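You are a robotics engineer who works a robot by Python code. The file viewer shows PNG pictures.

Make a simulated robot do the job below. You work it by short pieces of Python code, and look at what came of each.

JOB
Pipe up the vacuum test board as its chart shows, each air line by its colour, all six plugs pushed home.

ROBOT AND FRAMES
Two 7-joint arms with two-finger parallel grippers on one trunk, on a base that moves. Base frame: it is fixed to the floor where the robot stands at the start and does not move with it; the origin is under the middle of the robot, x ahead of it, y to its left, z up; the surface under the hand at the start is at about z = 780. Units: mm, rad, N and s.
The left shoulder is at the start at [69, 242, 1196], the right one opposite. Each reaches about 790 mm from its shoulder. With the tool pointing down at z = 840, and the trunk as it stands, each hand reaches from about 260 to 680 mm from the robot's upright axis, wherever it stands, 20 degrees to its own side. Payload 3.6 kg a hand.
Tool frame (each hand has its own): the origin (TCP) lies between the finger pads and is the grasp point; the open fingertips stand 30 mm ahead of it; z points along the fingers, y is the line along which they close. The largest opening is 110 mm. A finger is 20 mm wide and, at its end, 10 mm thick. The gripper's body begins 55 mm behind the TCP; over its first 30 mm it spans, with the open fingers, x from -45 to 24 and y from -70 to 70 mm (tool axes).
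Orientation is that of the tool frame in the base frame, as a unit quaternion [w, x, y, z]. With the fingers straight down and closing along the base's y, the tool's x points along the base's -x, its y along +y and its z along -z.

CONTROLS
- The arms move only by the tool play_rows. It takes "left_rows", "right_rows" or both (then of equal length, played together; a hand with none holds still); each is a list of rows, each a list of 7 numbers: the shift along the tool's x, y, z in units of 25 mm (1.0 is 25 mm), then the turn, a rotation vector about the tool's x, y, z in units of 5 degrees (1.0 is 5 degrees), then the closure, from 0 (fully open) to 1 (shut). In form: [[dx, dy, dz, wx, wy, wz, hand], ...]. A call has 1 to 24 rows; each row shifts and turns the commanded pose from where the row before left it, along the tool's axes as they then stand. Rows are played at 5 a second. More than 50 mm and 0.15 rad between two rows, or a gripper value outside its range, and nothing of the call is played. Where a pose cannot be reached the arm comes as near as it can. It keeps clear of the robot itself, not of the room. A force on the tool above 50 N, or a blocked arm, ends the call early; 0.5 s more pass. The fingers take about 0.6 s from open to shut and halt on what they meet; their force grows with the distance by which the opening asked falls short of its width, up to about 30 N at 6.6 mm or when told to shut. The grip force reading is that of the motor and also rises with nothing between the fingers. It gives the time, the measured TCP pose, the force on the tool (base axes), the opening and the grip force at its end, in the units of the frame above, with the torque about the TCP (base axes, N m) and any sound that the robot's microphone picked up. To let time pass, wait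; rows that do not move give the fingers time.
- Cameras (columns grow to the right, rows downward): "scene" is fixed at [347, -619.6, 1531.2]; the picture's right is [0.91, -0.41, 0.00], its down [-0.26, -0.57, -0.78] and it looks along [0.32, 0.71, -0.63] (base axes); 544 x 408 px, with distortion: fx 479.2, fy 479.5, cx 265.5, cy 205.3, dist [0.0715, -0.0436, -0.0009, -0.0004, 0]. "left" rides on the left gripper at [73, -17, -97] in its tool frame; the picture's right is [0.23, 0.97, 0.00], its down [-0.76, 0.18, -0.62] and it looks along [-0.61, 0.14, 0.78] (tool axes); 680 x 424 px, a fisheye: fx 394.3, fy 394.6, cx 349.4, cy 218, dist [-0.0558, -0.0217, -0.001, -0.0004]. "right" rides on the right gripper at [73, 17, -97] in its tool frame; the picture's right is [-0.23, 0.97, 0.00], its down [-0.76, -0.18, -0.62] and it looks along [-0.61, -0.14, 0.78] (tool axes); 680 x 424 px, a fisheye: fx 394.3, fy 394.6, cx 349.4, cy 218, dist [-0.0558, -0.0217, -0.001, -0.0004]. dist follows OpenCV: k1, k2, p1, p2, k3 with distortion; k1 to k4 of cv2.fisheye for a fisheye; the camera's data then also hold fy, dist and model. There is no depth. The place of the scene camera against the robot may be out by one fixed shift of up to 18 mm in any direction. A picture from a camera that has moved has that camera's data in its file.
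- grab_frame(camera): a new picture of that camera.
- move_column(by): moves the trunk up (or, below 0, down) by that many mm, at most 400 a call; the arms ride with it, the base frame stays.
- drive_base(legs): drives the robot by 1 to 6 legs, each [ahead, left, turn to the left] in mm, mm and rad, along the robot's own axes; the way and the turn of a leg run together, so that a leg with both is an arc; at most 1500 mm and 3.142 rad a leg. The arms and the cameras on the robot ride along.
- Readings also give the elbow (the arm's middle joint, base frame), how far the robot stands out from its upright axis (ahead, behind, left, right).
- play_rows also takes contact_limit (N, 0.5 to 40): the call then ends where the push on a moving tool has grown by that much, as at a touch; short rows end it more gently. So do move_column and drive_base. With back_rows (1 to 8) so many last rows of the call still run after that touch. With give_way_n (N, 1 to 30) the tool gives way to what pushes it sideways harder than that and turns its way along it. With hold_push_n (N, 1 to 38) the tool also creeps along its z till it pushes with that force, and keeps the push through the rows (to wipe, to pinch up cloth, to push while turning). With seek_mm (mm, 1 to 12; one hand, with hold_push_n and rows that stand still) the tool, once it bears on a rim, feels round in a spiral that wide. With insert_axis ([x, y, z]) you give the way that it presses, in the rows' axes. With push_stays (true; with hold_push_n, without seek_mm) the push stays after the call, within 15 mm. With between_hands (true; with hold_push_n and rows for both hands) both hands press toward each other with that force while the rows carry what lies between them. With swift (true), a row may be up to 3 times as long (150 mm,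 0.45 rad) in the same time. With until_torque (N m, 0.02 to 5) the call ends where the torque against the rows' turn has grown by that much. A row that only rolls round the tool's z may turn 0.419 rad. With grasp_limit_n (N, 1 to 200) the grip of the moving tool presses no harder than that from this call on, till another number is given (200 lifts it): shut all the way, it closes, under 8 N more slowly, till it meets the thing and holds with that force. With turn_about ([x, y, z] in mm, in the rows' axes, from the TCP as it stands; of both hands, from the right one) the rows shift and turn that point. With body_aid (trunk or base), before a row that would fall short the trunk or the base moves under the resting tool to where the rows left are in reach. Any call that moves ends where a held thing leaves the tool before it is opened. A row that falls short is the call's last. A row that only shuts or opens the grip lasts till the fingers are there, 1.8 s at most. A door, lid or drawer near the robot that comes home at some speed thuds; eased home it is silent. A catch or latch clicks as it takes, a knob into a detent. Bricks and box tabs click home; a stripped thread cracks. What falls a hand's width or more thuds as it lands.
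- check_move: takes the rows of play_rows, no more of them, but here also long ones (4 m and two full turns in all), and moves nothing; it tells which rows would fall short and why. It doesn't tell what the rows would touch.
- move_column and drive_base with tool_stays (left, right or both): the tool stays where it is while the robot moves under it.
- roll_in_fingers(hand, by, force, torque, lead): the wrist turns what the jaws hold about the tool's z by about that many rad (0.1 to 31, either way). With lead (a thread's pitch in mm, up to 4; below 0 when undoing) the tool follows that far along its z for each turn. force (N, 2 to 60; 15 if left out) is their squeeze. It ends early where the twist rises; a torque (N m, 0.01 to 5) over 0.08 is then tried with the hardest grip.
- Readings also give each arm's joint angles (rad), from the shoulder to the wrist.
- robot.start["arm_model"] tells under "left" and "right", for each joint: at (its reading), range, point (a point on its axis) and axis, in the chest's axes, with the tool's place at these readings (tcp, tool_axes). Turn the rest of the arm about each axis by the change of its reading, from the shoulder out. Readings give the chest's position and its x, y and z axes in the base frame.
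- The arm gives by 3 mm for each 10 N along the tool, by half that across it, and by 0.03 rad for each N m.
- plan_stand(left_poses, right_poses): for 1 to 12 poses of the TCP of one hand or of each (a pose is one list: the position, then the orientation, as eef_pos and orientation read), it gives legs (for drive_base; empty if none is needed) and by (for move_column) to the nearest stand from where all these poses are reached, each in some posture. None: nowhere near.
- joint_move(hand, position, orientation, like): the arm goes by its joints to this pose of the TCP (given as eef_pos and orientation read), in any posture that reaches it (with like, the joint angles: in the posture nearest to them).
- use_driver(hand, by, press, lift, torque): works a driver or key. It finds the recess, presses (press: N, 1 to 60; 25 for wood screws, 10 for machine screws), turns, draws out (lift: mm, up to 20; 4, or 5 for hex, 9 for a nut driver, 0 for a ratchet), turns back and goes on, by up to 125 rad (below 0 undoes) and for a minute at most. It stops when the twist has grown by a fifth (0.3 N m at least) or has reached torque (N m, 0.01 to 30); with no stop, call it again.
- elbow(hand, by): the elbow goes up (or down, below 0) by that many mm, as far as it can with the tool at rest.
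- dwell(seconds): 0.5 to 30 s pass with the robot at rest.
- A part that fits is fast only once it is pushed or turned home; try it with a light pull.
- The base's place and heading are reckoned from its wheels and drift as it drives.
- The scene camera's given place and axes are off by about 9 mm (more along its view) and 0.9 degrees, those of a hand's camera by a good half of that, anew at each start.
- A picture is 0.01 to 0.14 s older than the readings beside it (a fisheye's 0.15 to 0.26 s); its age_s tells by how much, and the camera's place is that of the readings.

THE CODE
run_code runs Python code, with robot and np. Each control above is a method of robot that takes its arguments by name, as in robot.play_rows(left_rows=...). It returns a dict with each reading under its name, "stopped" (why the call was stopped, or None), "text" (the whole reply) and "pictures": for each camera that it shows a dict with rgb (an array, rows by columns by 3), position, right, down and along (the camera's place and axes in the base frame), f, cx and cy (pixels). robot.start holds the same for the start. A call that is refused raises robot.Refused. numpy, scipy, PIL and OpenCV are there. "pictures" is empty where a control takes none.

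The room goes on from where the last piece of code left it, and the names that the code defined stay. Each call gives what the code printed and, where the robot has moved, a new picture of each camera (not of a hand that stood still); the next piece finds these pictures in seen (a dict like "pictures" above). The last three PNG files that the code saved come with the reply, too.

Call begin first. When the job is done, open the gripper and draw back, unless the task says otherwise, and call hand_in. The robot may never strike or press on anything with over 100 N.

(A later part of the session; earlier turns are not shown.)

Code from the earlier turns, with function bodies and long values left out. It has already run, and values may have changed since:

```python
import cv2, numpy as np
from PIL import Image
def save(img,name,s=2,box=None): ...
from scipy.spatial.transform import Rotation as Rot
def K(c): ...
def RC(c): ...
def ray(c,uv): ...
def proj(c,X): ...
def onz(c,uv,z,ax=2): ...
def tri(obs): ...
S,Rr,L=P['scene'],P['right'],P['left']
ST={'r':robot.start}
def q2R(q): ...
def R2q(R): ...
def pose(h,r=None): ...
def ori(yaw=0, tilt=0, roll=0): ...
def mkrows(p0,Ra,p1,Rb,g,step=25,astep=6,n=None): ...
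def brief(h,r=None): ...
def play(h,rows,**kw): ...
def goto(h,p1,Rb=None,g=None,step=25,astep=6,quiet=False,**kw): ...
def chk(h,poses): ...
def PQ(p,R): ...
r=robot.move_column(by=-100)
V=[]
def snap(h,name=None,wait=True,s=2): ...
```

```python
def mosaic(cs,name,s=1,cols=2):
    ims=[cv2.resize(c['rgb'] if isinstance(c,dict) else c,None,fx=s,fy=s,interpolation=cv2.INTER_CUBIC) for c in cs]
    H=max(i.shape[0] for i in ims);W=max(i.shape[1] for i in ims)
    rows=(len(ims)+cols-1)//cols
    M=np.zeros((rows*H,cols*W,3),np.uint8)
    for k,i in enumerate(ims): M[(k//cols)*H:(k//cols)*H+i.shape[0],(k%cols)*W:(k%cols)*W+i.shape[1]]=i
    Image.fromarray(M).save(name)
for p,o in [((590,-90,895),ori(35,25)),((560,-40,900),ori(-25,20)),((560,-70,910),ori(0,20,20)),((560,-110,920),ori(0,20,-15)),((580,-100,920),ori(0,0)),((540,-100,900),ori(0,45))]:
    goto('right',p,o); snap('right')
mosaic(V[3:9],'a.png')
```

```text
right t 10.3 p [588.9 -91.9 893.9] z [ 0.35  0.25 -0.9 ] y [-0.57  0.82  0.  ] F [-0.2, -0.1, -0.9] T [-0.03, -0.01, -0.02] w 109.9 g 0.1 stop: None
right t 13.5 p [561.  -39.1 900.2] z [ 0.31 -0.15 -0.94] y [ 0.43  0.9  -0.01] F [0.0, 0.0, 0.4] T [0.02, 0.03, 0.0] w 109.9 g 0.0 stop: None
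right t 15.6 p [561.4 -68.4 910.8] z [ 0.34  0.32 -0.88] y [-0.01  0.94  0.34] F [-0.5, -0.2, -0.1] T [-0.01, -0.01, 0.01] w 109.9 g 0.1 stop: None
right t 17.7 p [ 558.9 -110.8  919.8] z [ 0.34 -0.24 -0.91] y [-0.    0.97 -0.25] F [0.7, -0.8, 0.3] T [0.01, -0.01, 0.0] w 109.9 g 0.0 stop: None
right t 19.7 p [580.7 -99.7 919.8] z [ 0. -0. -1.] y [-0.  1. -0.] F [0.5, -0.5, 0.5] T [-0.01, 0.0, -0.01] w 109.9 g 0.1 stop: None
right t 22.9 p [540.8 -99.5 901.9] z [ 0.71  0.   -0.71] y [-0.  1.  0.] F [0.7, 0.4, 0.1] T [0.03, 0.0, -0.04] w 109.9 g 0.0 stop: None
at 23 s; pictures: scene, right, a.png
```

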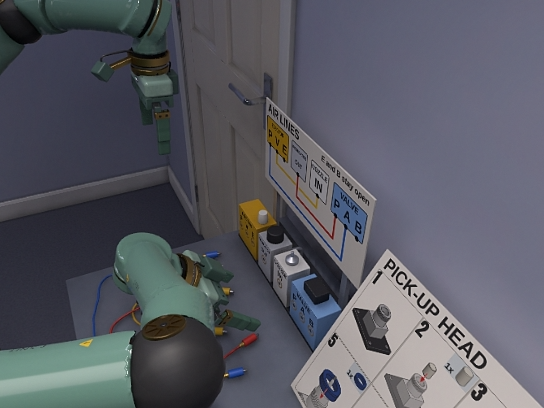

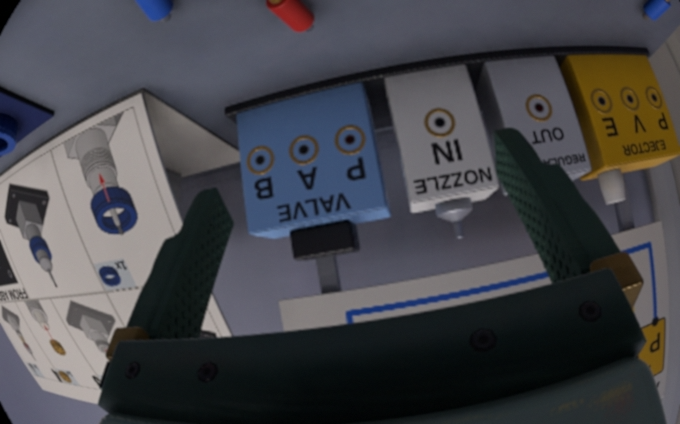

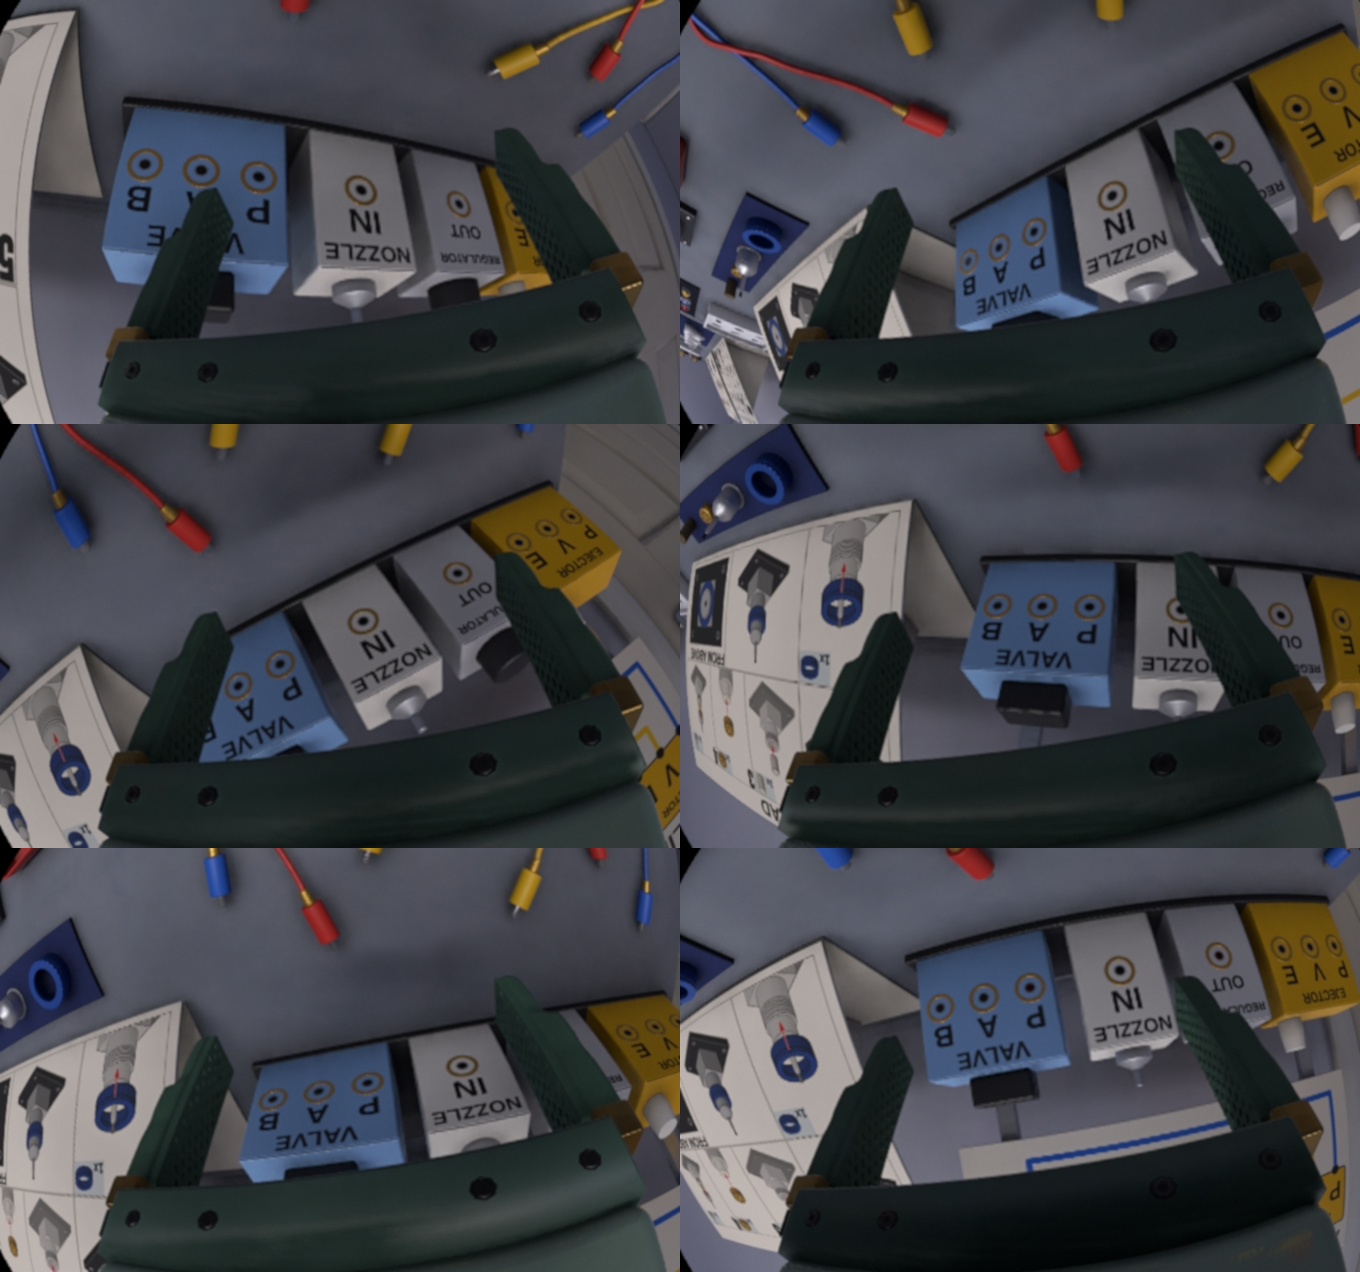

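```python
goto('right',(470,-200,980),ori(0,15))
for p,o in [((500,100,960),ori(0,15)),((570,90,890),ori(0,15)),((560,70,890),ori(-15,35)),((590,90,895),ori(-35,25)),((560,50,900),ori(25,20)),((560,70,910),ori(0,20,-20)),((560,90,920),ori(0,20,15)),((580,80,920),ori(0,0)),((540,70,900),ori(0,45))]:
    goto('left',p,o); snap('left')
mosaic(V[9:13],'a.png');mosaic(V[13:18],'b.png')
```

```text
right t 25.2 p [ 469.1 -199.1  978.6] z [ 0.26 -0.01 -0.96] y [ 0.01  1.   -0.01] F [-0.3, 0.5, 0.0] T [0.0, 0.02, -0.02] w 109.9 g 0.0 stop: None
left t 27.2 p [499.8 102.5 959.4] z [ 0.26 -0.01 -0.97] y [-0.    1.   -0.01] F [-0.6, -0.2, -1.1] T [0.01, 0.02, -0.02] w 109.8 g 0.1 stop: None
left t 29.4 p [568.6  90.5 891.9] z [ 0.26  0.   -0.96] y [-0.  1. -0.] F [-0.1, 0.1, -0.8] T [0.0, -0.02, 0.0] w 109.8 g 0.1 stop: None
left t 31.4 p [560.7  68.7 888.7] z [ 0.55 -0.15 -0.82] y [0.26 0.96 0.  ] F [0.2, 0.1, 0.3] T [0.0, 0.04, 0.01] w 109.8 g 0.0 stop: None
left t 33.1 p [590.1  89.4 897.5] z [ 0.35 -0.24 -0.91] y [ 0.57  0.82 -0.  ] F [0.7, -0.9, 0.2] T [0.0, 0.0, 0.01] w 109.8 g 0.0 stop: None
left t 36.2 p [559.2  48.7 899.3] z [ 0.31  0.15 -0.94] y [-0.42  0.91  0.01] F [0.3, 0.6, -0.1] T [-0.02, -0.02, -0.01] w 109.8 g 0.2 stop: None
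left t 38.3 p [560.7  71.2 909.3] z [ 0.35 -0.33 -0.88] y [-0.    0.94 -0.35] F [0.4, -0.1, -0.2] T [-0.01, -0.03, -0.03] w 109.8 g 0.2 stop: None
left t 40.5 p [559.9  89.2 921.1] z [ 0.34  0.24 -0.91] y [0.01 0.97 0.26] F [-1.0, -0.7, 0.5] T [-0.03, -0.02, 0.03] w 109.8 g 0.0 stop: None
left t 42.4 p [579.1  79.6 918.5] z [-0.01  0.   -1.  ] y [-0.  1.  0.] F [-1.0, 0.5, 0.2] T [0.01, -0.01, 0.0] w 109.8 g 0.1 stop: None
left t 45.0 p [541.3  71.2 900. ] z [ 0.71 -0.   -0.71] y [0. 1. 0.] F [-0.8, 0.4, -0.1] T [0.0, 0.0, -0.04] w 109.8 g 0.1 stop: None
at 45 s; pictures: scene, right, left, a.png, b.png
```

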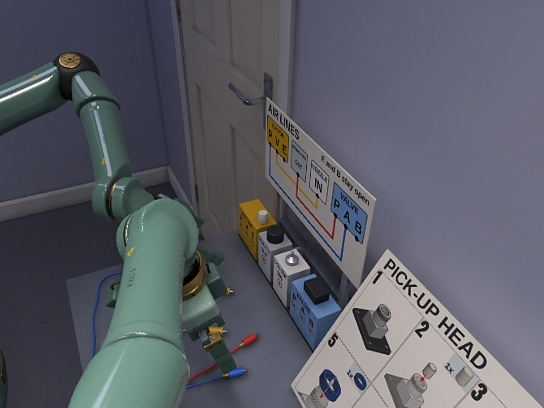

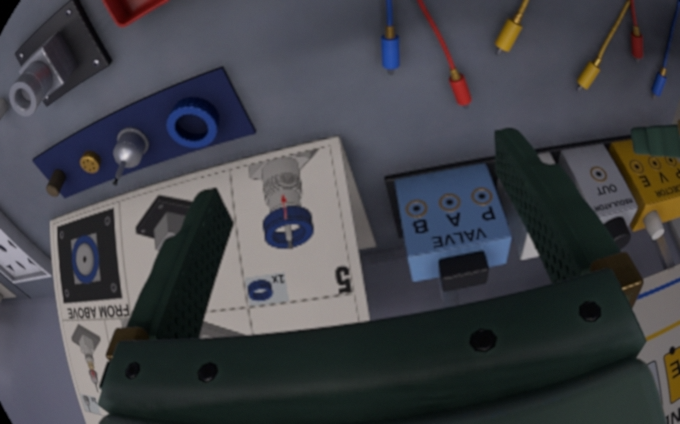

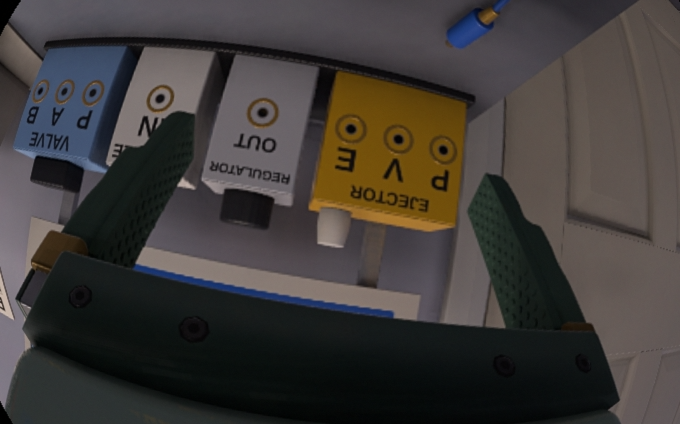

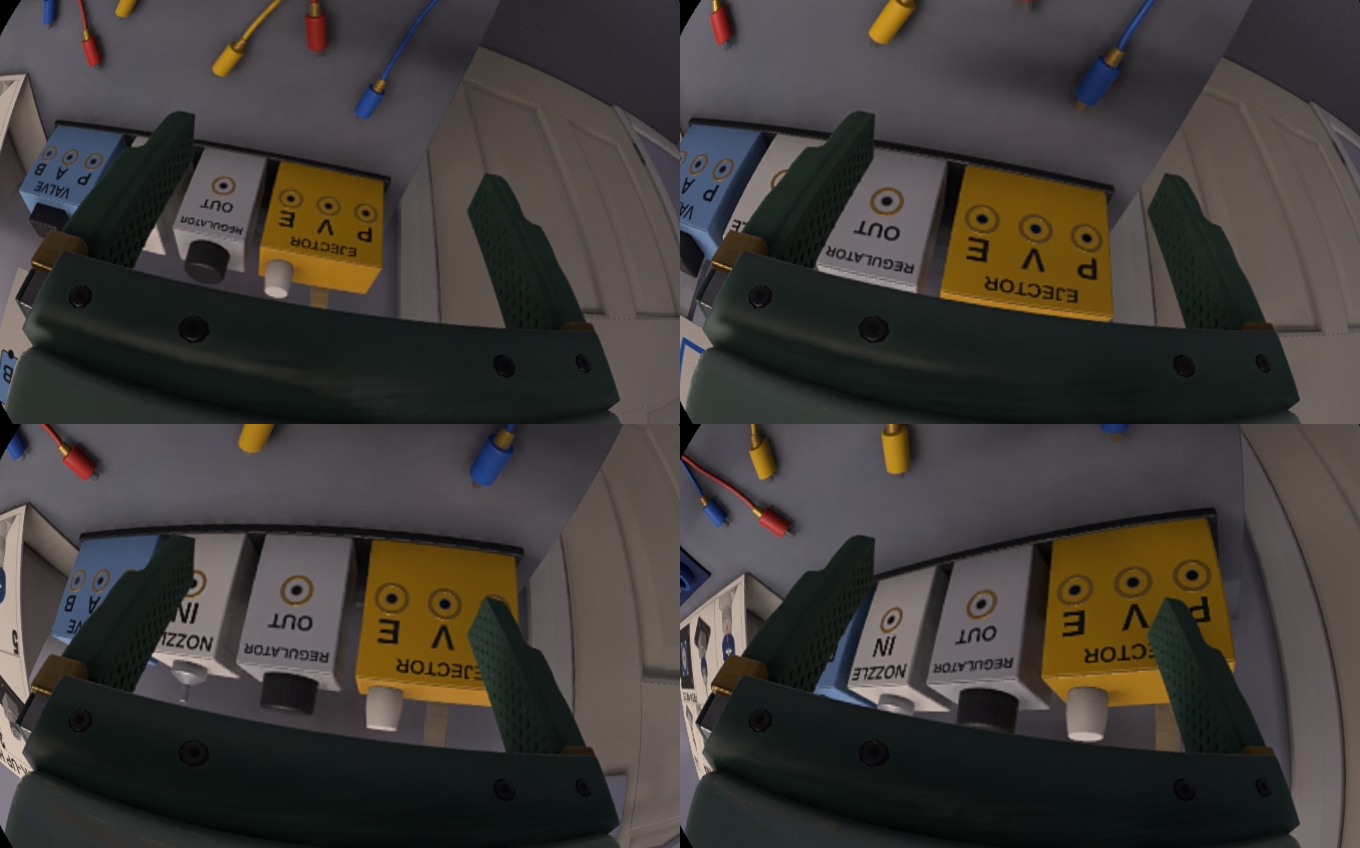

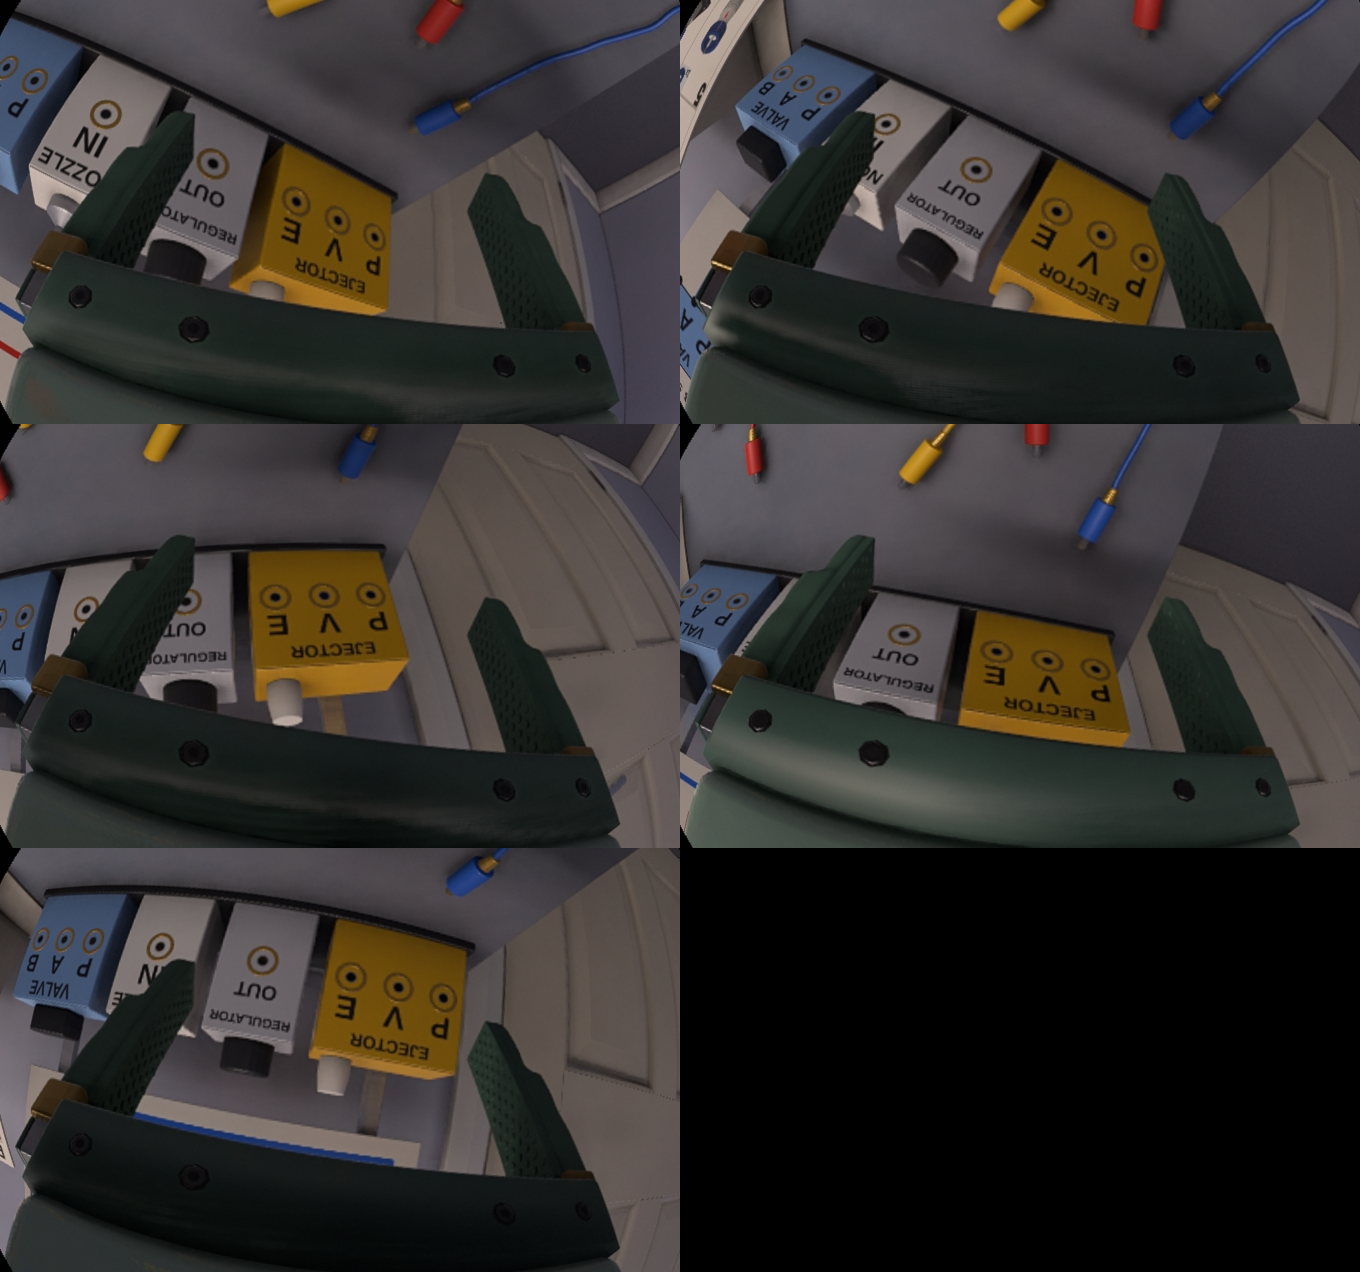

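```python
seeds={
0:((0,0),2,dict(B=(604,455),A=(675,441),Pv=(749,428),IN=(891,401),E=(1161,352),V=(1213,343),P=(1259,333))),
1:((0,0),2,dict(B=(531,508),A=(626,491),Pv=(727,473),IN=(924,435),E=(1264,364),V=(1320,352))),
2:((0,0),2,dict(B=(308,401),Pv=(496,378),IN=(692,358),OUT=(915,340),P=(1178,325))),
3:((0,0),1,dict(B=(144,164),A=(201,170),Pv=(258,177),IN=(360,189),OUT=(459,204))),
4:((680,0),1,dict(B=(968,261),A=(999,247),Pv=(1034,231),IN=(1112,195),OUT=(1219,145),E=(1297,108),V=(1333,90))),
5:((0,424),1,dict(A=(238,685),Pv=(280,664),IN=(362,621),OUT=(457,572),E=(519,542),V=(547,528),P=(571,516))),
6:((680,424),1,dict(B=(997,605),A=(1042,605),Pv=(1088,607),OUT=(1280,614),E=(1341,619))),
7:((0,848),1,dict(B=(273,1098),A=(318,1090),Pv=(367,1082),IN=(462,1065),E=(626,1033),V=(655,1026))),
8:((680,848),1,dict(B=(939,1008),A=(983,997),Pv=(1029,987),IN=(1119,970),OUT=(1218,955),E=(1281,948),V=(1309,946),P=(1333,945))),
9:((0,0),1,dict(B=(50,153),A=(70,157),Pv=(93,161),OUT=(224,185),E=(290,198),V=(328,205),P=(366,213))),
10:((680,0),1,dict(A=(697,164),Pv=(725,170),OUT=(886,201),E=(982,219),V=(1035,229),P=(1086,238))),
11:((0,424),1,dict(B=(78,581),A=(101,581),OUT=(296,590),E=(391,597),V=(444,604))),
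12:((680,424),1,dict(IN=(891,620),OUT=(981,604),E=(1075,590),V=(1133,582),P=(1192,575))),
13:((0,0),1,dict(Pv=(34,80),IN=(105,114),OUT=(212,163),E=(296,202),V=(337,220),P=(374,237))),
14:((680,0),1,dict(B=(783,73),A=(804,84),Pv=(828,95),IN=(886,123),OUT=(976,169),E=(1057,211),V=(1101,235),P=(1144,257))),
15:((0,424),1,dict(Pv=(20,615),IN=(87,608),E=(275,597),V=(324,596),P=(370,595))),
16:((680,424),1,dict(A=(712,597),Pv=(737,601),OUT=(904,634),E=(996,652),V=(1047,661),P=(1095,669))),
17:((0,848),1,dict(B=(40,938),A=(65,939),Pv=(93,941),IN=(160,946),OUT=(262,960),E=(351,977),V=(398,987),P=(443,998))),
}
def dark(img,uv,rad=6):
    g=img.astype(float).max(2); u,v=uv
    for _ in range(4):
        yy,xx=np.mgrid[0:g.shape[0],0:g.shape[1]]
        m=(xx-u)**2+(yy-v)**2<=rad**2
        lo=g[m].min();hi=np.percentile(g[m],80)
        w=np.clip((lo+0.6*(hi-lo))-g,0,None)*m
        u,v=(w*xx).sum()/w.sum(),(w*yy).sum()/w.sum()
    return np.array([u,v])
OBS=[]
for i,(o,s,d) in seeds.items():
    for k,uv in d.items():
        u=(np.array(uv,float)-o+0.5)/s-0.5; w=dark(V[i]['rgb'],u)
        if np.linalg.norm(w-u)<2.5: OBS.append((i,k,w))
        else: print('skip',i,k,u,w)
NOM={}
for h in('left','right'):
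    cs=[c for c in V if c['hand']==h]
    ts=np.array([c['tR'].T@(c['position']-c['tp']) for c in cs]); Rs=Rot.from_matrix([c['tR'].T@RC(c) for c in cs])
    NOM[h]=(ts.mean(0),Rs.mean().as_matrix()); print(h,ts.mean(0),ts.std(0))
CAL={'left':np.zeros(6),'right':np.zeros(6)}
def cc(c,cal=None,dp=None):
    h=c['hand'];x=CAL[h] if cal is None else cal
    Rn=Rot.from_matrix(RC(c)).as_matrix(); Rt=Rn@NOM[h][1].T
    R=Rn@Rot.from_rotvec(np.radians(x[3:6])).as_matrix()
    pos=c['position']+Rt@x[:3]
    if dp is not None:
        pos=pos+dp[:3]; R=Rot.from_rotvec(np.radians(dp[3:])).as_matrix()@R
    d=dict(c);d.update(position=pos,right=R[:,0],down=R[:,1],along=R[:,2]);return d
from scipy.optimize import least_squares
names=['B','A','Pv','IN','OUT','E','V','P']
def BA(hands,sp=0.3,sr=0.08):
    ob=[o for o in OBS if V[o[0]]['hand'] in hands]; ids=sorted({o[0] for o in ob})
    X0=np.array([[657,y,840] for y in(-171,-140,-109,-50,21,80,111,142)],float)
    def f(x,ret=False):
        X=x[:24].reshape(8,3);cal={'left':x[24:30],'right':x[30:36]};dp=x[36:].reshape(-1,6)
        res=[]
        for j,i in enumerate(ids):
            c=cc(V[i],cal[V[i]['hand']],dp[j]); oo=[o for o in ob if o[0]==i]
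            res.append((proj(c,[X[names.index(o[1])] for o in oo])-np.array([o[2] for o in oo])).ravel()/0.3)
        res=np.concatenate(res)
        if ret: return res*0.3
        return np.concatenate([res,x[24:36]/np.array([4,4,4,.5,.5,.5]*2),(dp/np.array([sp]*3+[sr]*3)).ravel()])
    s=least_squares(f,np.concatenate([X0.ravel(),np.zeros(12+6*len(ids))]),loss='soft_l1')
    sd=np.sqrt(np.diag(np.linalg.inv(s.jac.T@s.jac)))
    print(hands,'rms',np.sqrt((f(s.x,True)**2).mean()));print(s.x[:24].reshape(8,3));print('L',s.x[24:30],'R',s.x[30:36]);print('sd',sd[9:12],sd[24:36]);print('dp rms',s.x[36:].reshape(-1,6).std(0))
    return s.x
xl=BA(['left']);xr=BA(['right']);xb=BA(['left','right'])
```

```text
skip 10 Pv [ 45. 170.] [ 42.15 168.85]
skip 15 Pv [ 20. 191.] [ 23.48 191.69]
skip 16 A [ 32. 173.] [ 30.17 171.13]
left [ 72.79 -17.18 -95.83] [0.93 0.58 0.97]
right [ 73.98  17.47 -95.96] [0.85 1.06 0.38]
['left'] rms 0.07749339714535892
[[ 662.17 -174.08  829.22]
 [ 662.24 -142.24  829.19]
 [ 662.54 -110.5   829.1 ]
 [ 662.64  -49.69  829.12]
 [ 662.68   23.95  829.2 ]
 [ 662.93   81.76  829.11]
 [ 662.89  113.61  829.21]
 [ 662.95  145.47  829.19]]
L [-2.52  3.23  3.01  0.01  0.07 -0.  ] R [ 0.  0.  0.  0. -0. -0.]
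sd [0.9  0.82 0.92] [0.94 1.16 0.95 0.14 0.2  0.24 4.   4.   4.   0.5  0.5  0.5 ]
dp rms [0.23 0.12 0.11 0.02 0.06 0.07]
['right'] rms 0.07091974191066619
[[ 661.4  -175.01  828.69]
 [ 661.5  -142.86  828.56]
 [ 661.65 -110.68  828.4 ]
 [ 661.82  -49.18  828.13]
 [ 661.78   25.49  827.96]
 [ 661.76   83.99  827.83]
 [ 661.75  116.27  827.74]
 [ 661.61  148.46  827.72]]
L [-0. -0.  0. -0. -0. -0.] R [ 6.97 -2.1  -2.52  0.39  0.2   0.1 ]
sd [0.71 0.69 1.02] [4.   4.   4.   0.5  0.5  0.5  0.92 1.03 1.   0.14 0.17 0.21]
dp rms [0.3  0.25 0.13 0.05 0.05 0.07]
['left', 'right'] rms 0.07802798030548397
[[ 661.64 -174.44  829.06]
 [ 661.76 -142.5   828.99]
 [ 661.96 -110.55  828.89]
 [ 662.15  -49.52  828.76]
 [ 662.12   24.51  828.78]
 [ 662.23   82.57  828.7 ]
 [ 662.18  114.52  828.75]
 [ 662.12  146.45  828.78]]
L [-1.25  4.2   2.34  0.02  0.01 -0.08] R [ 5.35 -2.12 -1.33  0.39  0.16  0.23]
sd [0.54 0.51 0.61] [0.77 0.86 0.78 0.14 0.15 0.16 0.76 0.82 0.78 0.14 0.14 0.16]
dp rms [0.29 0.23 0.17 0.05 0.07 0.08]
at 45 s; pictures: none, as the robot has not moved
```

```python
x2=BA(['left','right'],0.01,0.002)
for i,c in enumerate(V):
    h=c['hand']; t=np.array([73,-17 if h=='left' else 17,-97.])
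    Rt=Rot.from_matrix(RC(c)).as_matrix()@NOM[h][1].T
    pt=c['position']-Rt@t
    print(i,h,c['tp'],'camTCP-read',pt-c['tp'],'rot',np.degrees(Rot.from_matrix(Rt@c['tR'].T).as_rotvec()), 'dp',xb[36+6*i:42+6*i])
```

```text
['left', 'right'] rms 0.7529223796098496
[[ 661.34 -175.72  829.24]
 [ 661.6  -143.97  828.93]
 [ 661.94 -111.83  828.76]
 [ 662.34  -50.58  828.21]
 [ 661.92   23.82  828.21]
 [ 662.13   81.86  827.83]
 [ 662.22  113.84  827.76]
 [ 662.2   145.78  827.7 ]]
L [-1.79  4.33  2.35  0.33 -0.15 -0.23] R [ 7.28 -3.23 -1.37  0.1   0.19  0.11]
sd [0.27 0.27 0.36] [0.44 0.49 0.41 0.07 0.1  0.06 0.49 0.6  0.43 0.08 0.11 0.07]
dp rms [0. 0. 0. 0. 0. 0.]
0 right [ 500.8 -100.5  957.7] camTCP-read [-0.89 -0.08 -2.3 ] rot [0.02 0.15 0.19] dp [ 0.22  0.26  0.02  0.08 -0.07  0.03]
1 right [568.1 -98.4 889.5] camTCP-read [ 1.07 -0.72 -1.45] rot [ 0.06  0.03 -0.09] dp [-0.58  0.13  0.41  0.01 -0.01  0.1 ]
2 right [561.4 -60.  890.8] camTCP-read [-1.45  0.92 -1.52] rot [-0.06  0.05 -0.11] dp [ 0.58 -0.45 -0.02 -0.06 -0.03 -0.14]
3 right [589. -92. 894.] camTCP-read [-0.68  0.62 -1.45] rot [-0.09  0.08  0.05] dp [-0.32 -0.42 -0.01 -0.02  0.04 -0.03]
4 right [559.8 -39.8 899.3] camTCP-read [ 0.79  2.27 -0.96] rot [-0.01 -0.06  0.14] dp [-0.02 -0.11 -0.    0.05  0.   -0.11]
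5 right [561.4 -68.4 910.8] camTCP-read [-0.97 -0.85 -1.67] rot [ 0.04  0.04 -0.05] dp [-0.04  0.33  0.06  0.1  -0.01  0.11]
6 right [ 558.9 -110.7  919.6] camTCP-read [ 0.04  0.9  -1.  ] rot [-0.01 -0.07 -0.08] dp [ 0.22 -0.03 -0.01 -0.01 -0.03 -0.02]
7 right [580.9 -99.9 919.8] camTCP-read [-1.14 -0.02 -0.92] rot [ 0.03 -0.09 -0.1 ] dp [ 0.22  0.22 -0.03  0.01 -0.04  0.05]
8 right [540.8 -99.5 901.9] camTCP-read [-1.1   0.73 -1.86] rot [-0.09 -0.19  0.  ] dp [-0.01 -0.34 -0.34 -0.06  0.15 -0.09]
9 left [500.4 100.8 958.6] camTCP-read [ 0.85 -0.47 -0.02] rot [-0.04  0.06  0.04] dp [-0.18  0.08 -0.    0.01  0.04  0.  ]
10 left [568.7  90.6 891.9] camTCP-read [ 0.51 -1.07 -2.1 ] rot [ 0.04  0.06 -0.04] dp [ 0.31  0.02  0.11  0.02 -0.09  0.02]
11 left [561.   69.  888.6] camTCP-read [-0.14  0.23  0.2 ] rot [ 0.02  0.05 -0.04] dp [ 0.13 -0.11 -0.1  -0.04  0.01  0.01]
12 left [589.3  90.2 896.9] camTCP-read [ 1.5  -0.55 -1.61] rot [ 0.03  0.05 -0.05] dp [-0.09  0.01  0.04 -0.09  0.    0.04]
13 left [559.8  49.3 900.1] camTCP-read [ 0.39 -1.26 -1.39] rot [ 0.02 -0.07 -0.05] dp [ 0.02  0.39  0.02  0.03 -0.01  0.14]
14 left [560.8  71.4 909.3] camTCP-read [-0.64 -0.07 -1.7 ] rot [ 0.11 -0.02  0.06] dp [ 0.18 -0.13  0.14 -0.   -0.09 -0.05]
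15 left [559.9  89.  921. ] camTCP-read [ 1.62  0.26 -1.53] rot [ 0.04 -0.05 -0.02] dp [-0.47  0.08 -0.1   0.02  0.16  0.01]
16 left [578.8  79.6 918.5] camTCP-read [ 1.87 -0.01  0.24] rot [ 0.02 -0.02  0.06] dp [-0.02 -0.05 -0.39  0.03  0.06 -0.03]
17 left [541.3  70.4 901.3] camTCP-read [ 0.95  0.24 -1.81] rot [-0.13 -0.05 -0.01] dp [-0.43 -0.02  0.13  0.   -0.01 -0.12]
at 45 s; pictures: none, as the robot has not moved
```

```python
CAL['left']=xb[24:30].copy();CAL['right']=xb[30:36].copy()
PORT={k:xb[:24].reshape(8,3)[i] for i,k in enumerate(names)}
ids=sorted({o[0] for o in OBS}); VC=[cc(V[i],None,xb[36+6*j:42+6*j]) for j,i in enumerate(ids)]
from scipy import ndimage as ndi
def score(img,col):
    f=img.astype(float);R,G,B=f[...,0],f[...,1],f[...,2]
    if col=='b': return B-R-0.15*G
    if col=='r': return R-0.5*(G+B)
    return 0.5*(R+G)-B
def axis(yaw,pit):
    a,b=np.radians([yaw,pit]);return np.array([np.cos(a)*np.cos(b),np.sin(a)*np.cos(b),np.sin(b)])
def cylpts(C,a,r,l0,l1,n=32):
    u=np.cross(a,[0,0,1.]);u/=np.linalg.norm(u);v=np.cross(a,u);t=np.linspace(0,2*np.pi,n,endpoint=False)
    ring=r*(np.outer(np.cos(t),u)+np.outer(np.sin(t),v));return np.vstack([C+a*l0+ring,C+a*l1+ring])
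def hull(c,C,a,r,l0,l1):
    p=proj(c,cylpts(C,a,r,l0,l1));i=cv2.convexHull(p.astype(np.float32),returnPoints=False).ravel();return p[i]
def sdist(H,pts):
    e=np.roll(H,-1,0)-H;n=np.stack([e[:,1],-e[:,0]],1);n/=np.linalg.norm(n,axis=1,keepdims=True)+1e-12
    if ((H.mean(0)-H)*n).sum(1).mean()>0:n=-n
    return np.einsum('pkj,kj->pk',pts[:,None,:]-H[None],n).max(1)
def contour(c,col,uv,rad):
    s=score(c['rgb'],col);u,v=int(round(uv[0])),int(round(uv[1]))
    x0,y0=max(0,u-rad),max(0,v-rad);s=s[y0:v+rad,x0:u+rad]
    if s.size<100: return None
    s=cv2.resize(s,None,fx=4,fy=4,interpolation=cv2.INTER_CUBIC)
    bg=np.percentile(s,35);hi=np.percentile(s,99)
    m=(s>bg+0.36*(hi-bg)).astype(np.uint8)
    k=max(5,int(rad*0.9))|1
    mo=cv2.morphologyEx(m,cv2.MORPH_OPEN,cv2.getStructuringElement(cv2.MORPH_ELLIPSE,(k,k)))
    lab,n=ndi.label(mo)
    if n==0: return None
    cm=np.array(ndi.center_of_mass(mo,lab,range(1,n+1)))[:,::-1]
    j=np.argmin(np.linalg.norm(cm/4+[x0,y0]-uv,axis=1))+1
    m=m*ndi.binary_dilation(lab==j,iterations=5)
    cs,_=cv2.findContours(m.astype(np.uint8),cv2.RETR_EXTERNAL,cv2.CHAIN_APPROX_NONE);p=max(cs,key=len).reshape(-1,2)
    p=(p+0.5)/4-0.5+[x0,y0]
    p=p[(p[:,0]>1)&(p[:,1]>1)&(p[:,0]<678)&(p[:,1]<422)]
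    return p[::max(1,len(p)//80)]
def fitplug(col,C0,yaw,cams,fix=None,name=None):
    C0=np.array(C0,float);data=[]
    for c in cams:
        uv=proj(c,C0);d=np.linalg.norm(C0-c['position'])
        if (C0-c['position'])@c['along']<0.5*d: continue
        rad=int(394/d*24)
        if not(rad*.5<uv[0]<680-rad*.5 and rad*.45<uv[1]<300):continue
        p=contour(c,col,uv,rad)
        if p is not None and len(p)>15:data.append((c,p))
    def un(x):
        x=np.array(x)
        if fix:
            for k,v in fix.items():x[k]=v
        return x
    def f(x):
        x=un(x);return np.concatenate([sdist(hull(c,x[:3],axis(x[3],x[4]),x[5],-x[6]/2,x[6]/2),p) for c,p in data])
    x=np.array([*C0,yaw,0,8,26.])
    for fs in(3,0.5): x=un(least_squares(f,x,loss='cauchy',f_scale=fs,diff_step=None,x_scale=1).x)
    print(col,len(data),x,'med',np.median(abs(f(x))).round(2))
    if name:
        ims=[]
        for c,p in data:
            H=hull(c,x[:3],axis(x[3],x[4]),x[5],-x[6]/2,x[6]/2);u=H.mean(0).astype(int)
            im=cv2.warpAffine(c['rgb'],np.array([[4,0,160-4*u[0]],[0,4,160-4*u[1]]],float),(320,320),flags=cv2.INTER_CUBIC)
            cv2.polylines(im,[((H-u)*4+160).round().astype(np.int32)],True,(0,255,0),1);ims.append(im)
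        mosaic(ims,name,1,4)
    return x
PL={}
for k,C,y in[('blueR',(512,-172,788),5),('redR',(563,-121,788),15),('yelR',(513,-76,788),-25),('yelL',(565,12,788),-25),('redL',(528,73,788),20),('blueL',(580,123,788),-5)]:
    PL[k]=fitplug(k[0],C,y,VC,name={'redR':'a.png','yelL':'b.png','blueL':'c.png'}.get(k))
```

```text
b 5 [ 518.76 -170.56  787.01   -8.98   -0.61    6.56   24.15] med 0.21
r 12 [ 566.57 -117.8   787.28   11.24   -2.84    6.43   25.49] med 0.41
y 3 [517.99 -73.44 786.05 -29.53  -0.21   6.77  25.21] med 0.25
y 8 [564.86  14.8  786.42 -29.51  -0.58   6.67  28.77] med 0.29
r 3 [530.45  75.8  786.71  13.85  -1.2    6.6   25.28] med 0.22
b 13 [581.46 125.87 786.52 -10.07  -2.01   6.77  23.43] med 0.24
at 45 s; pictures: a.png, b.png, c.png
```

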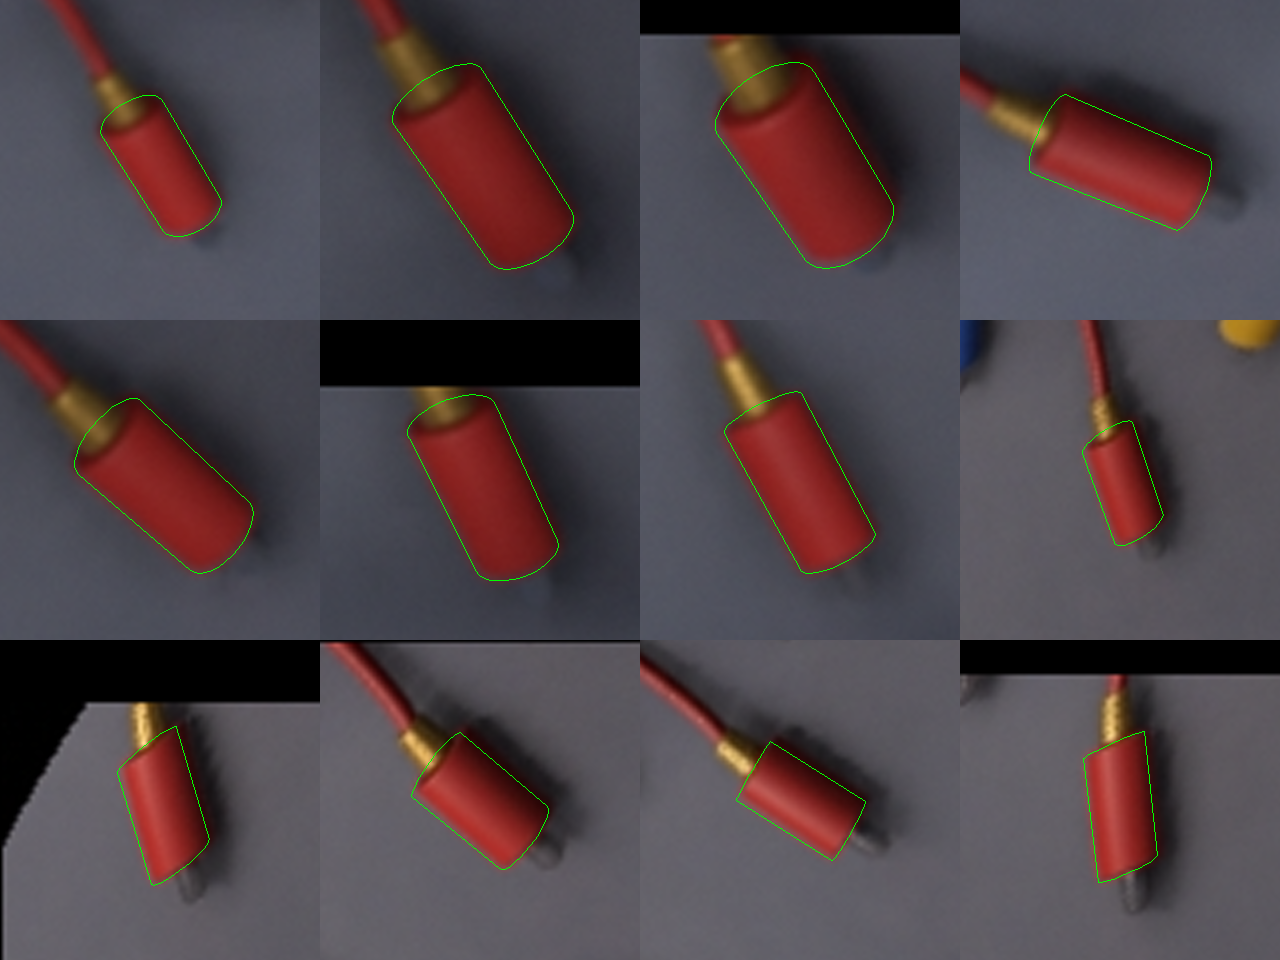

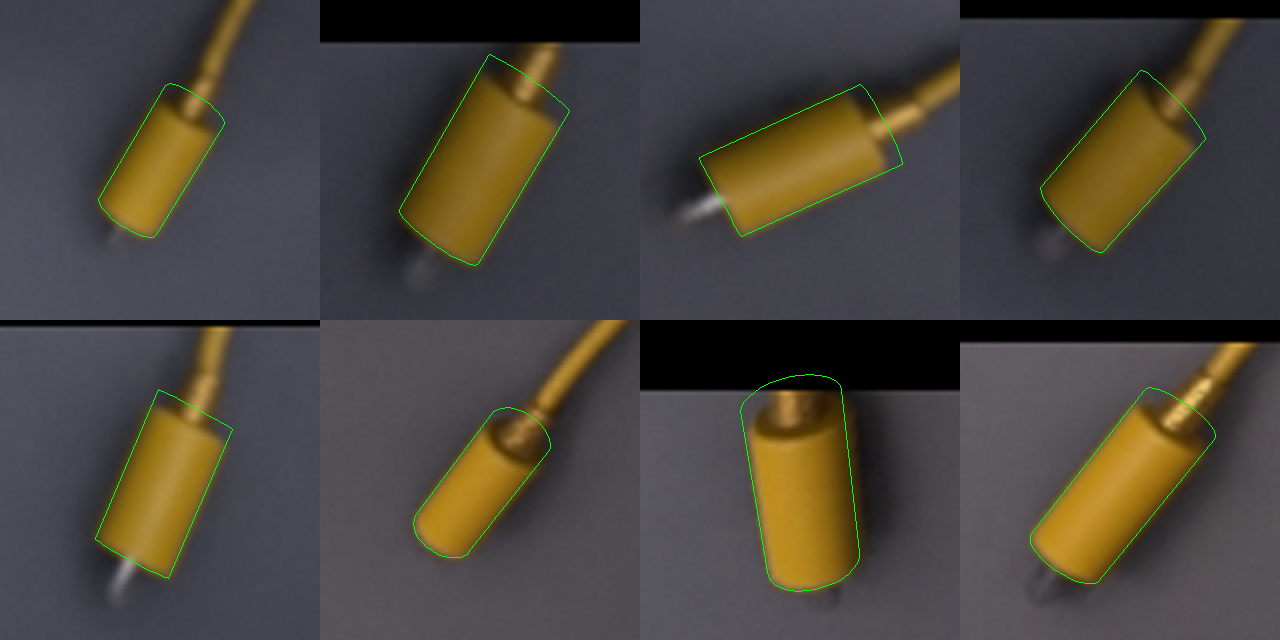

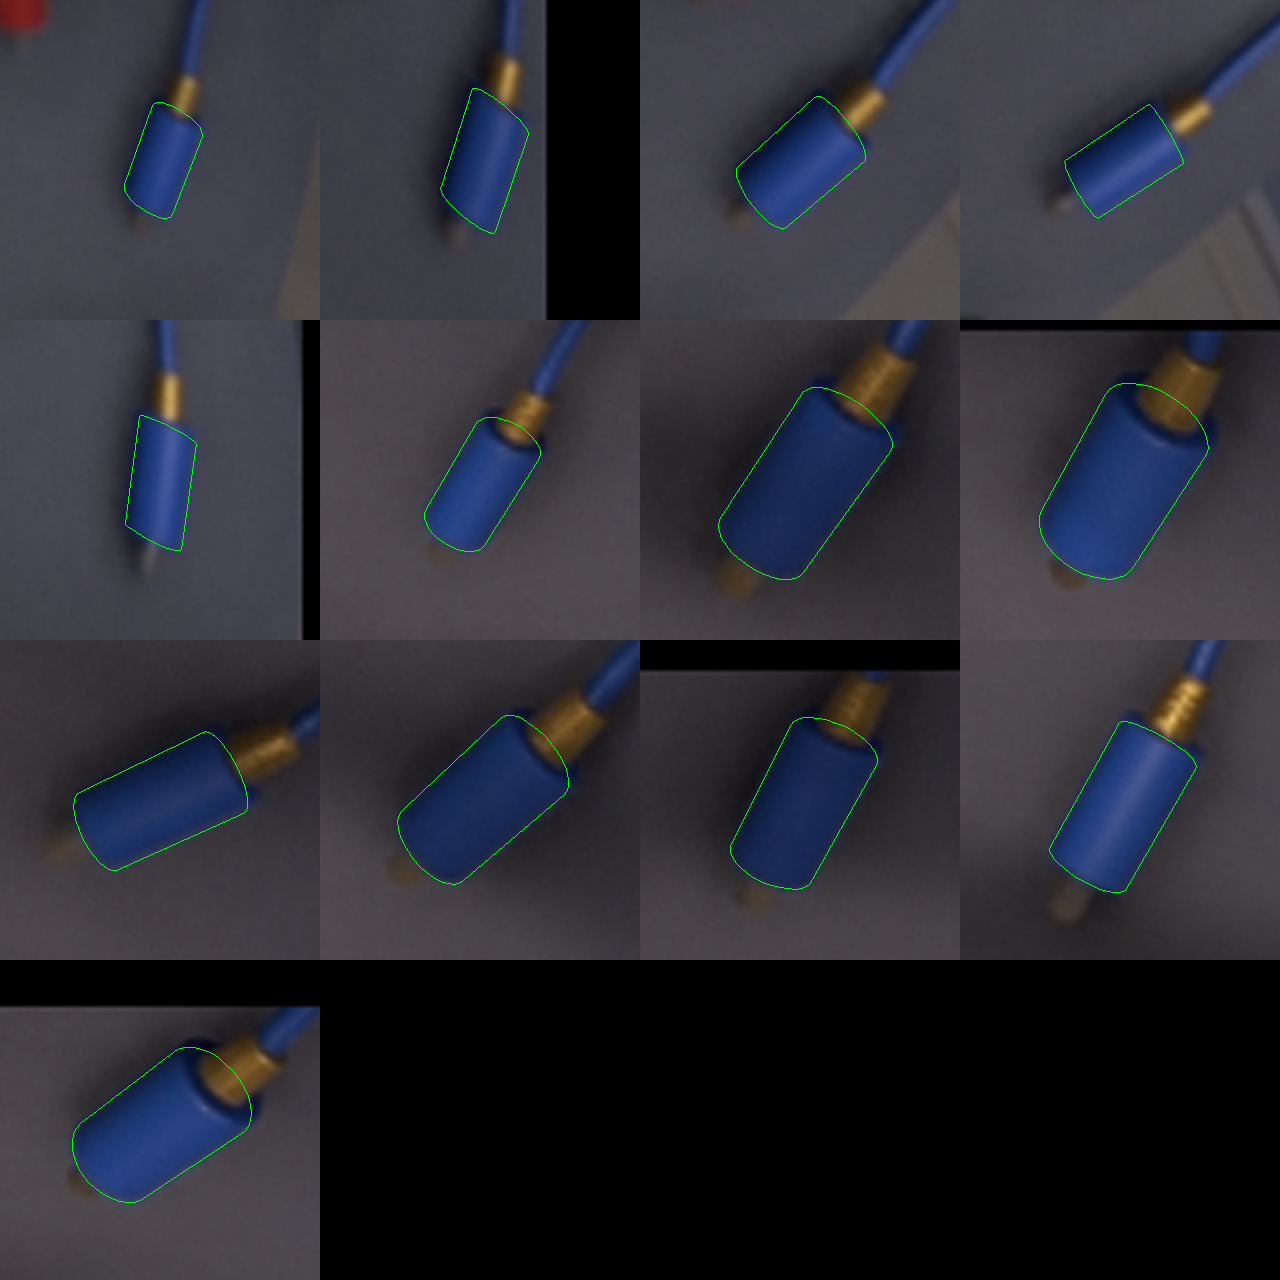

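```python
print('needle',tri([(VC[0],(927/2,589/2)),(VC[2],(718/2,612/2)),(VC[8],(1139-680,1084-848)),(VC[5],(422,731-424))]))
print('silencer top',tri([(VC[9],(276,292)),(VC[15],(287,719-424)),(VC[12],(1086-680,736-424))]))
print('valve top edge',tri([(VC[0],(570/2,562/2)),(VC[1],(482/2,657/2)),(VC[2],(266/2,556/2))]))
print('tent corner',tri([(VC[0],(439/2,307/2)),(VC[1],(315/2,309/2)),(VC[2],(109/2,206/2))]))
# scene camera refit from ports and plugs
sp={'B':(220+362/4,80+1002/4),'A':(220+328/4,80+951/4),'Pv':(220+296/4,80+902/4),'IN':(220+238/4,80+813/4),'OUT':(220+176/4,80+718/4),'E':(220+132/4,80+650/4),'V':(220+109/4,80+615/4),'P':(220+87/4,80+582/4)}
sq={'blueR':(743,569),'redR':(799,438),'yelR':(664,403),'yelL':(693,244),'redL':(591,184),'blueL':(649,99)}
X=np.array([PORT[k] for k in sp]+[PL[k][:3] for k in sq]);U=np.array([np.array(sp[k])-0.375 for k in sp]+[np.array(sq[k])/4+[50,230]-0.375 for k in sq])
def sc(x,c=S):
    R=RC(S)@Rot.from_rotvec(np.radians(x[3:])).as_matrix();d=dict(c);d.update(position=S['position']+x[:3],right=R[:,0],down=R[:,1],along=R[:,2]);return d
s=least_squares(lambda x:np.r_[(proj(sc(x),X)-U).ravel()/0.4,x/[12,12,12,1,1,1]],np.zeros(6));XS=s.x;print(XS,np.abs(proj(sc(XS),X)-U).max())
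SC=sc(XS)
print('tent top corner, at y=-232',onz(SC,(388,250),-232,1))
def ortho(c,name=None,z=783,box=(230,680,-260,220),s=2):
    xs=np.arange(box[1],box[0],-1/s);ys=np.arange(box[3],box[2],-1/s)
    YY,XX=np.meshgrid(ys,xs);uv=proj(c,np.stack([XX.ravel(),YY.ravel(),np.full(XX.size,z)],1)).reshape(*XX.shape,2).astype(np.float32)
    im=cv2.remap(c['rgb'],uv[...,0],uv[...,1],cv2.INTER_CUBIC).copy()
    for x in range(int(np.ceil(box[0]/50)*50),box[1],50):
        r=int((box[1]-x)*s);im[r,::6]=255;cv2.putText(im,str(x),(2,r-2),0,0.45,(255,255,255))
    for y in range(int(np.ceil(box[2]/50)*50),box[3],50):
        k=int((box[3]-y)*s);im[::6,k]=255;cv2.putText(im,str(y),(k+2,12),0,0.45,(255,255,255))
    if name:Image.fromarray(im).save(name)
    return im
ortho(SC,'a.png')
TILT=12
def grasp_pose(x,back=2.5,tilt=None,hgt=5.0):
    # finger centre line meets the plug axis 'back' mm behind the barrel middle, hgt mm above the finger tip
    R=ori(x[3],TILT if tilt is None else tilt);G=np.array([x[0],x[1],786.6])-axis(x[3],0)*back
    return G-R[:,2]*(30-hgt),R
p,R=grasp_pose(PL['blueL']);print(p)
goto('left',p+[0,0,70],R,g=0.69); goto('left',p+[0,0,25],R); c=snap('left','b.png'); brief('left')
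```

```text
needle (array([689.29, -49.4 , 904.15]), [0.5, 0.6, 0.7, 1.0])
silencer top (array([688.8 ,  84.73, 901.46]), [0.4, 0.9, 0.5])
valve top edge (array([ 663.64, -189.42,  878.27]), [0.3, 0.8, 1.0])
tent corner (array([ 598.92, -232.83,  779.34]), [0.7, 0.1, 0.9])
[  4.07 -12.36   0.57   1.13   1.06  -0.13] 0.5120565756049871
tent top corner, at y=-232 [ 745.9  -232.   1041.64]
[573.88 127.21 811.05]
left t 47.0 p [574.7 127.8 879.9] z [ 0.2  -0.04 -0.98] y [0.17 0.98 0.  ] F [-0.7, -0.5, 0.4] T [0.0, -0.01, 0.02] w 34.0 g 0.0 stop: None
left t 47.8 p [572.9 126.  836.7] z [ 0.21 -0.03 -0.98] y [0.17 0.98 0.  ] F [-0.4, -0.7, 0.0] T [0.0, -0.01, -0.02] w 34.0 g 0.1 stop: None
left t 48.3 p [572.6 125.7 837.2] z [ 0.21 -0.03 -0.98] y [0.17 0.98 0.  ] F [0.1, -0.1, 0.1] T [0.02, 0.0, -0.01] w 34.0 g 0.0 stop: None
at 48 s; pictures: scene, left, a.png, b.png
```

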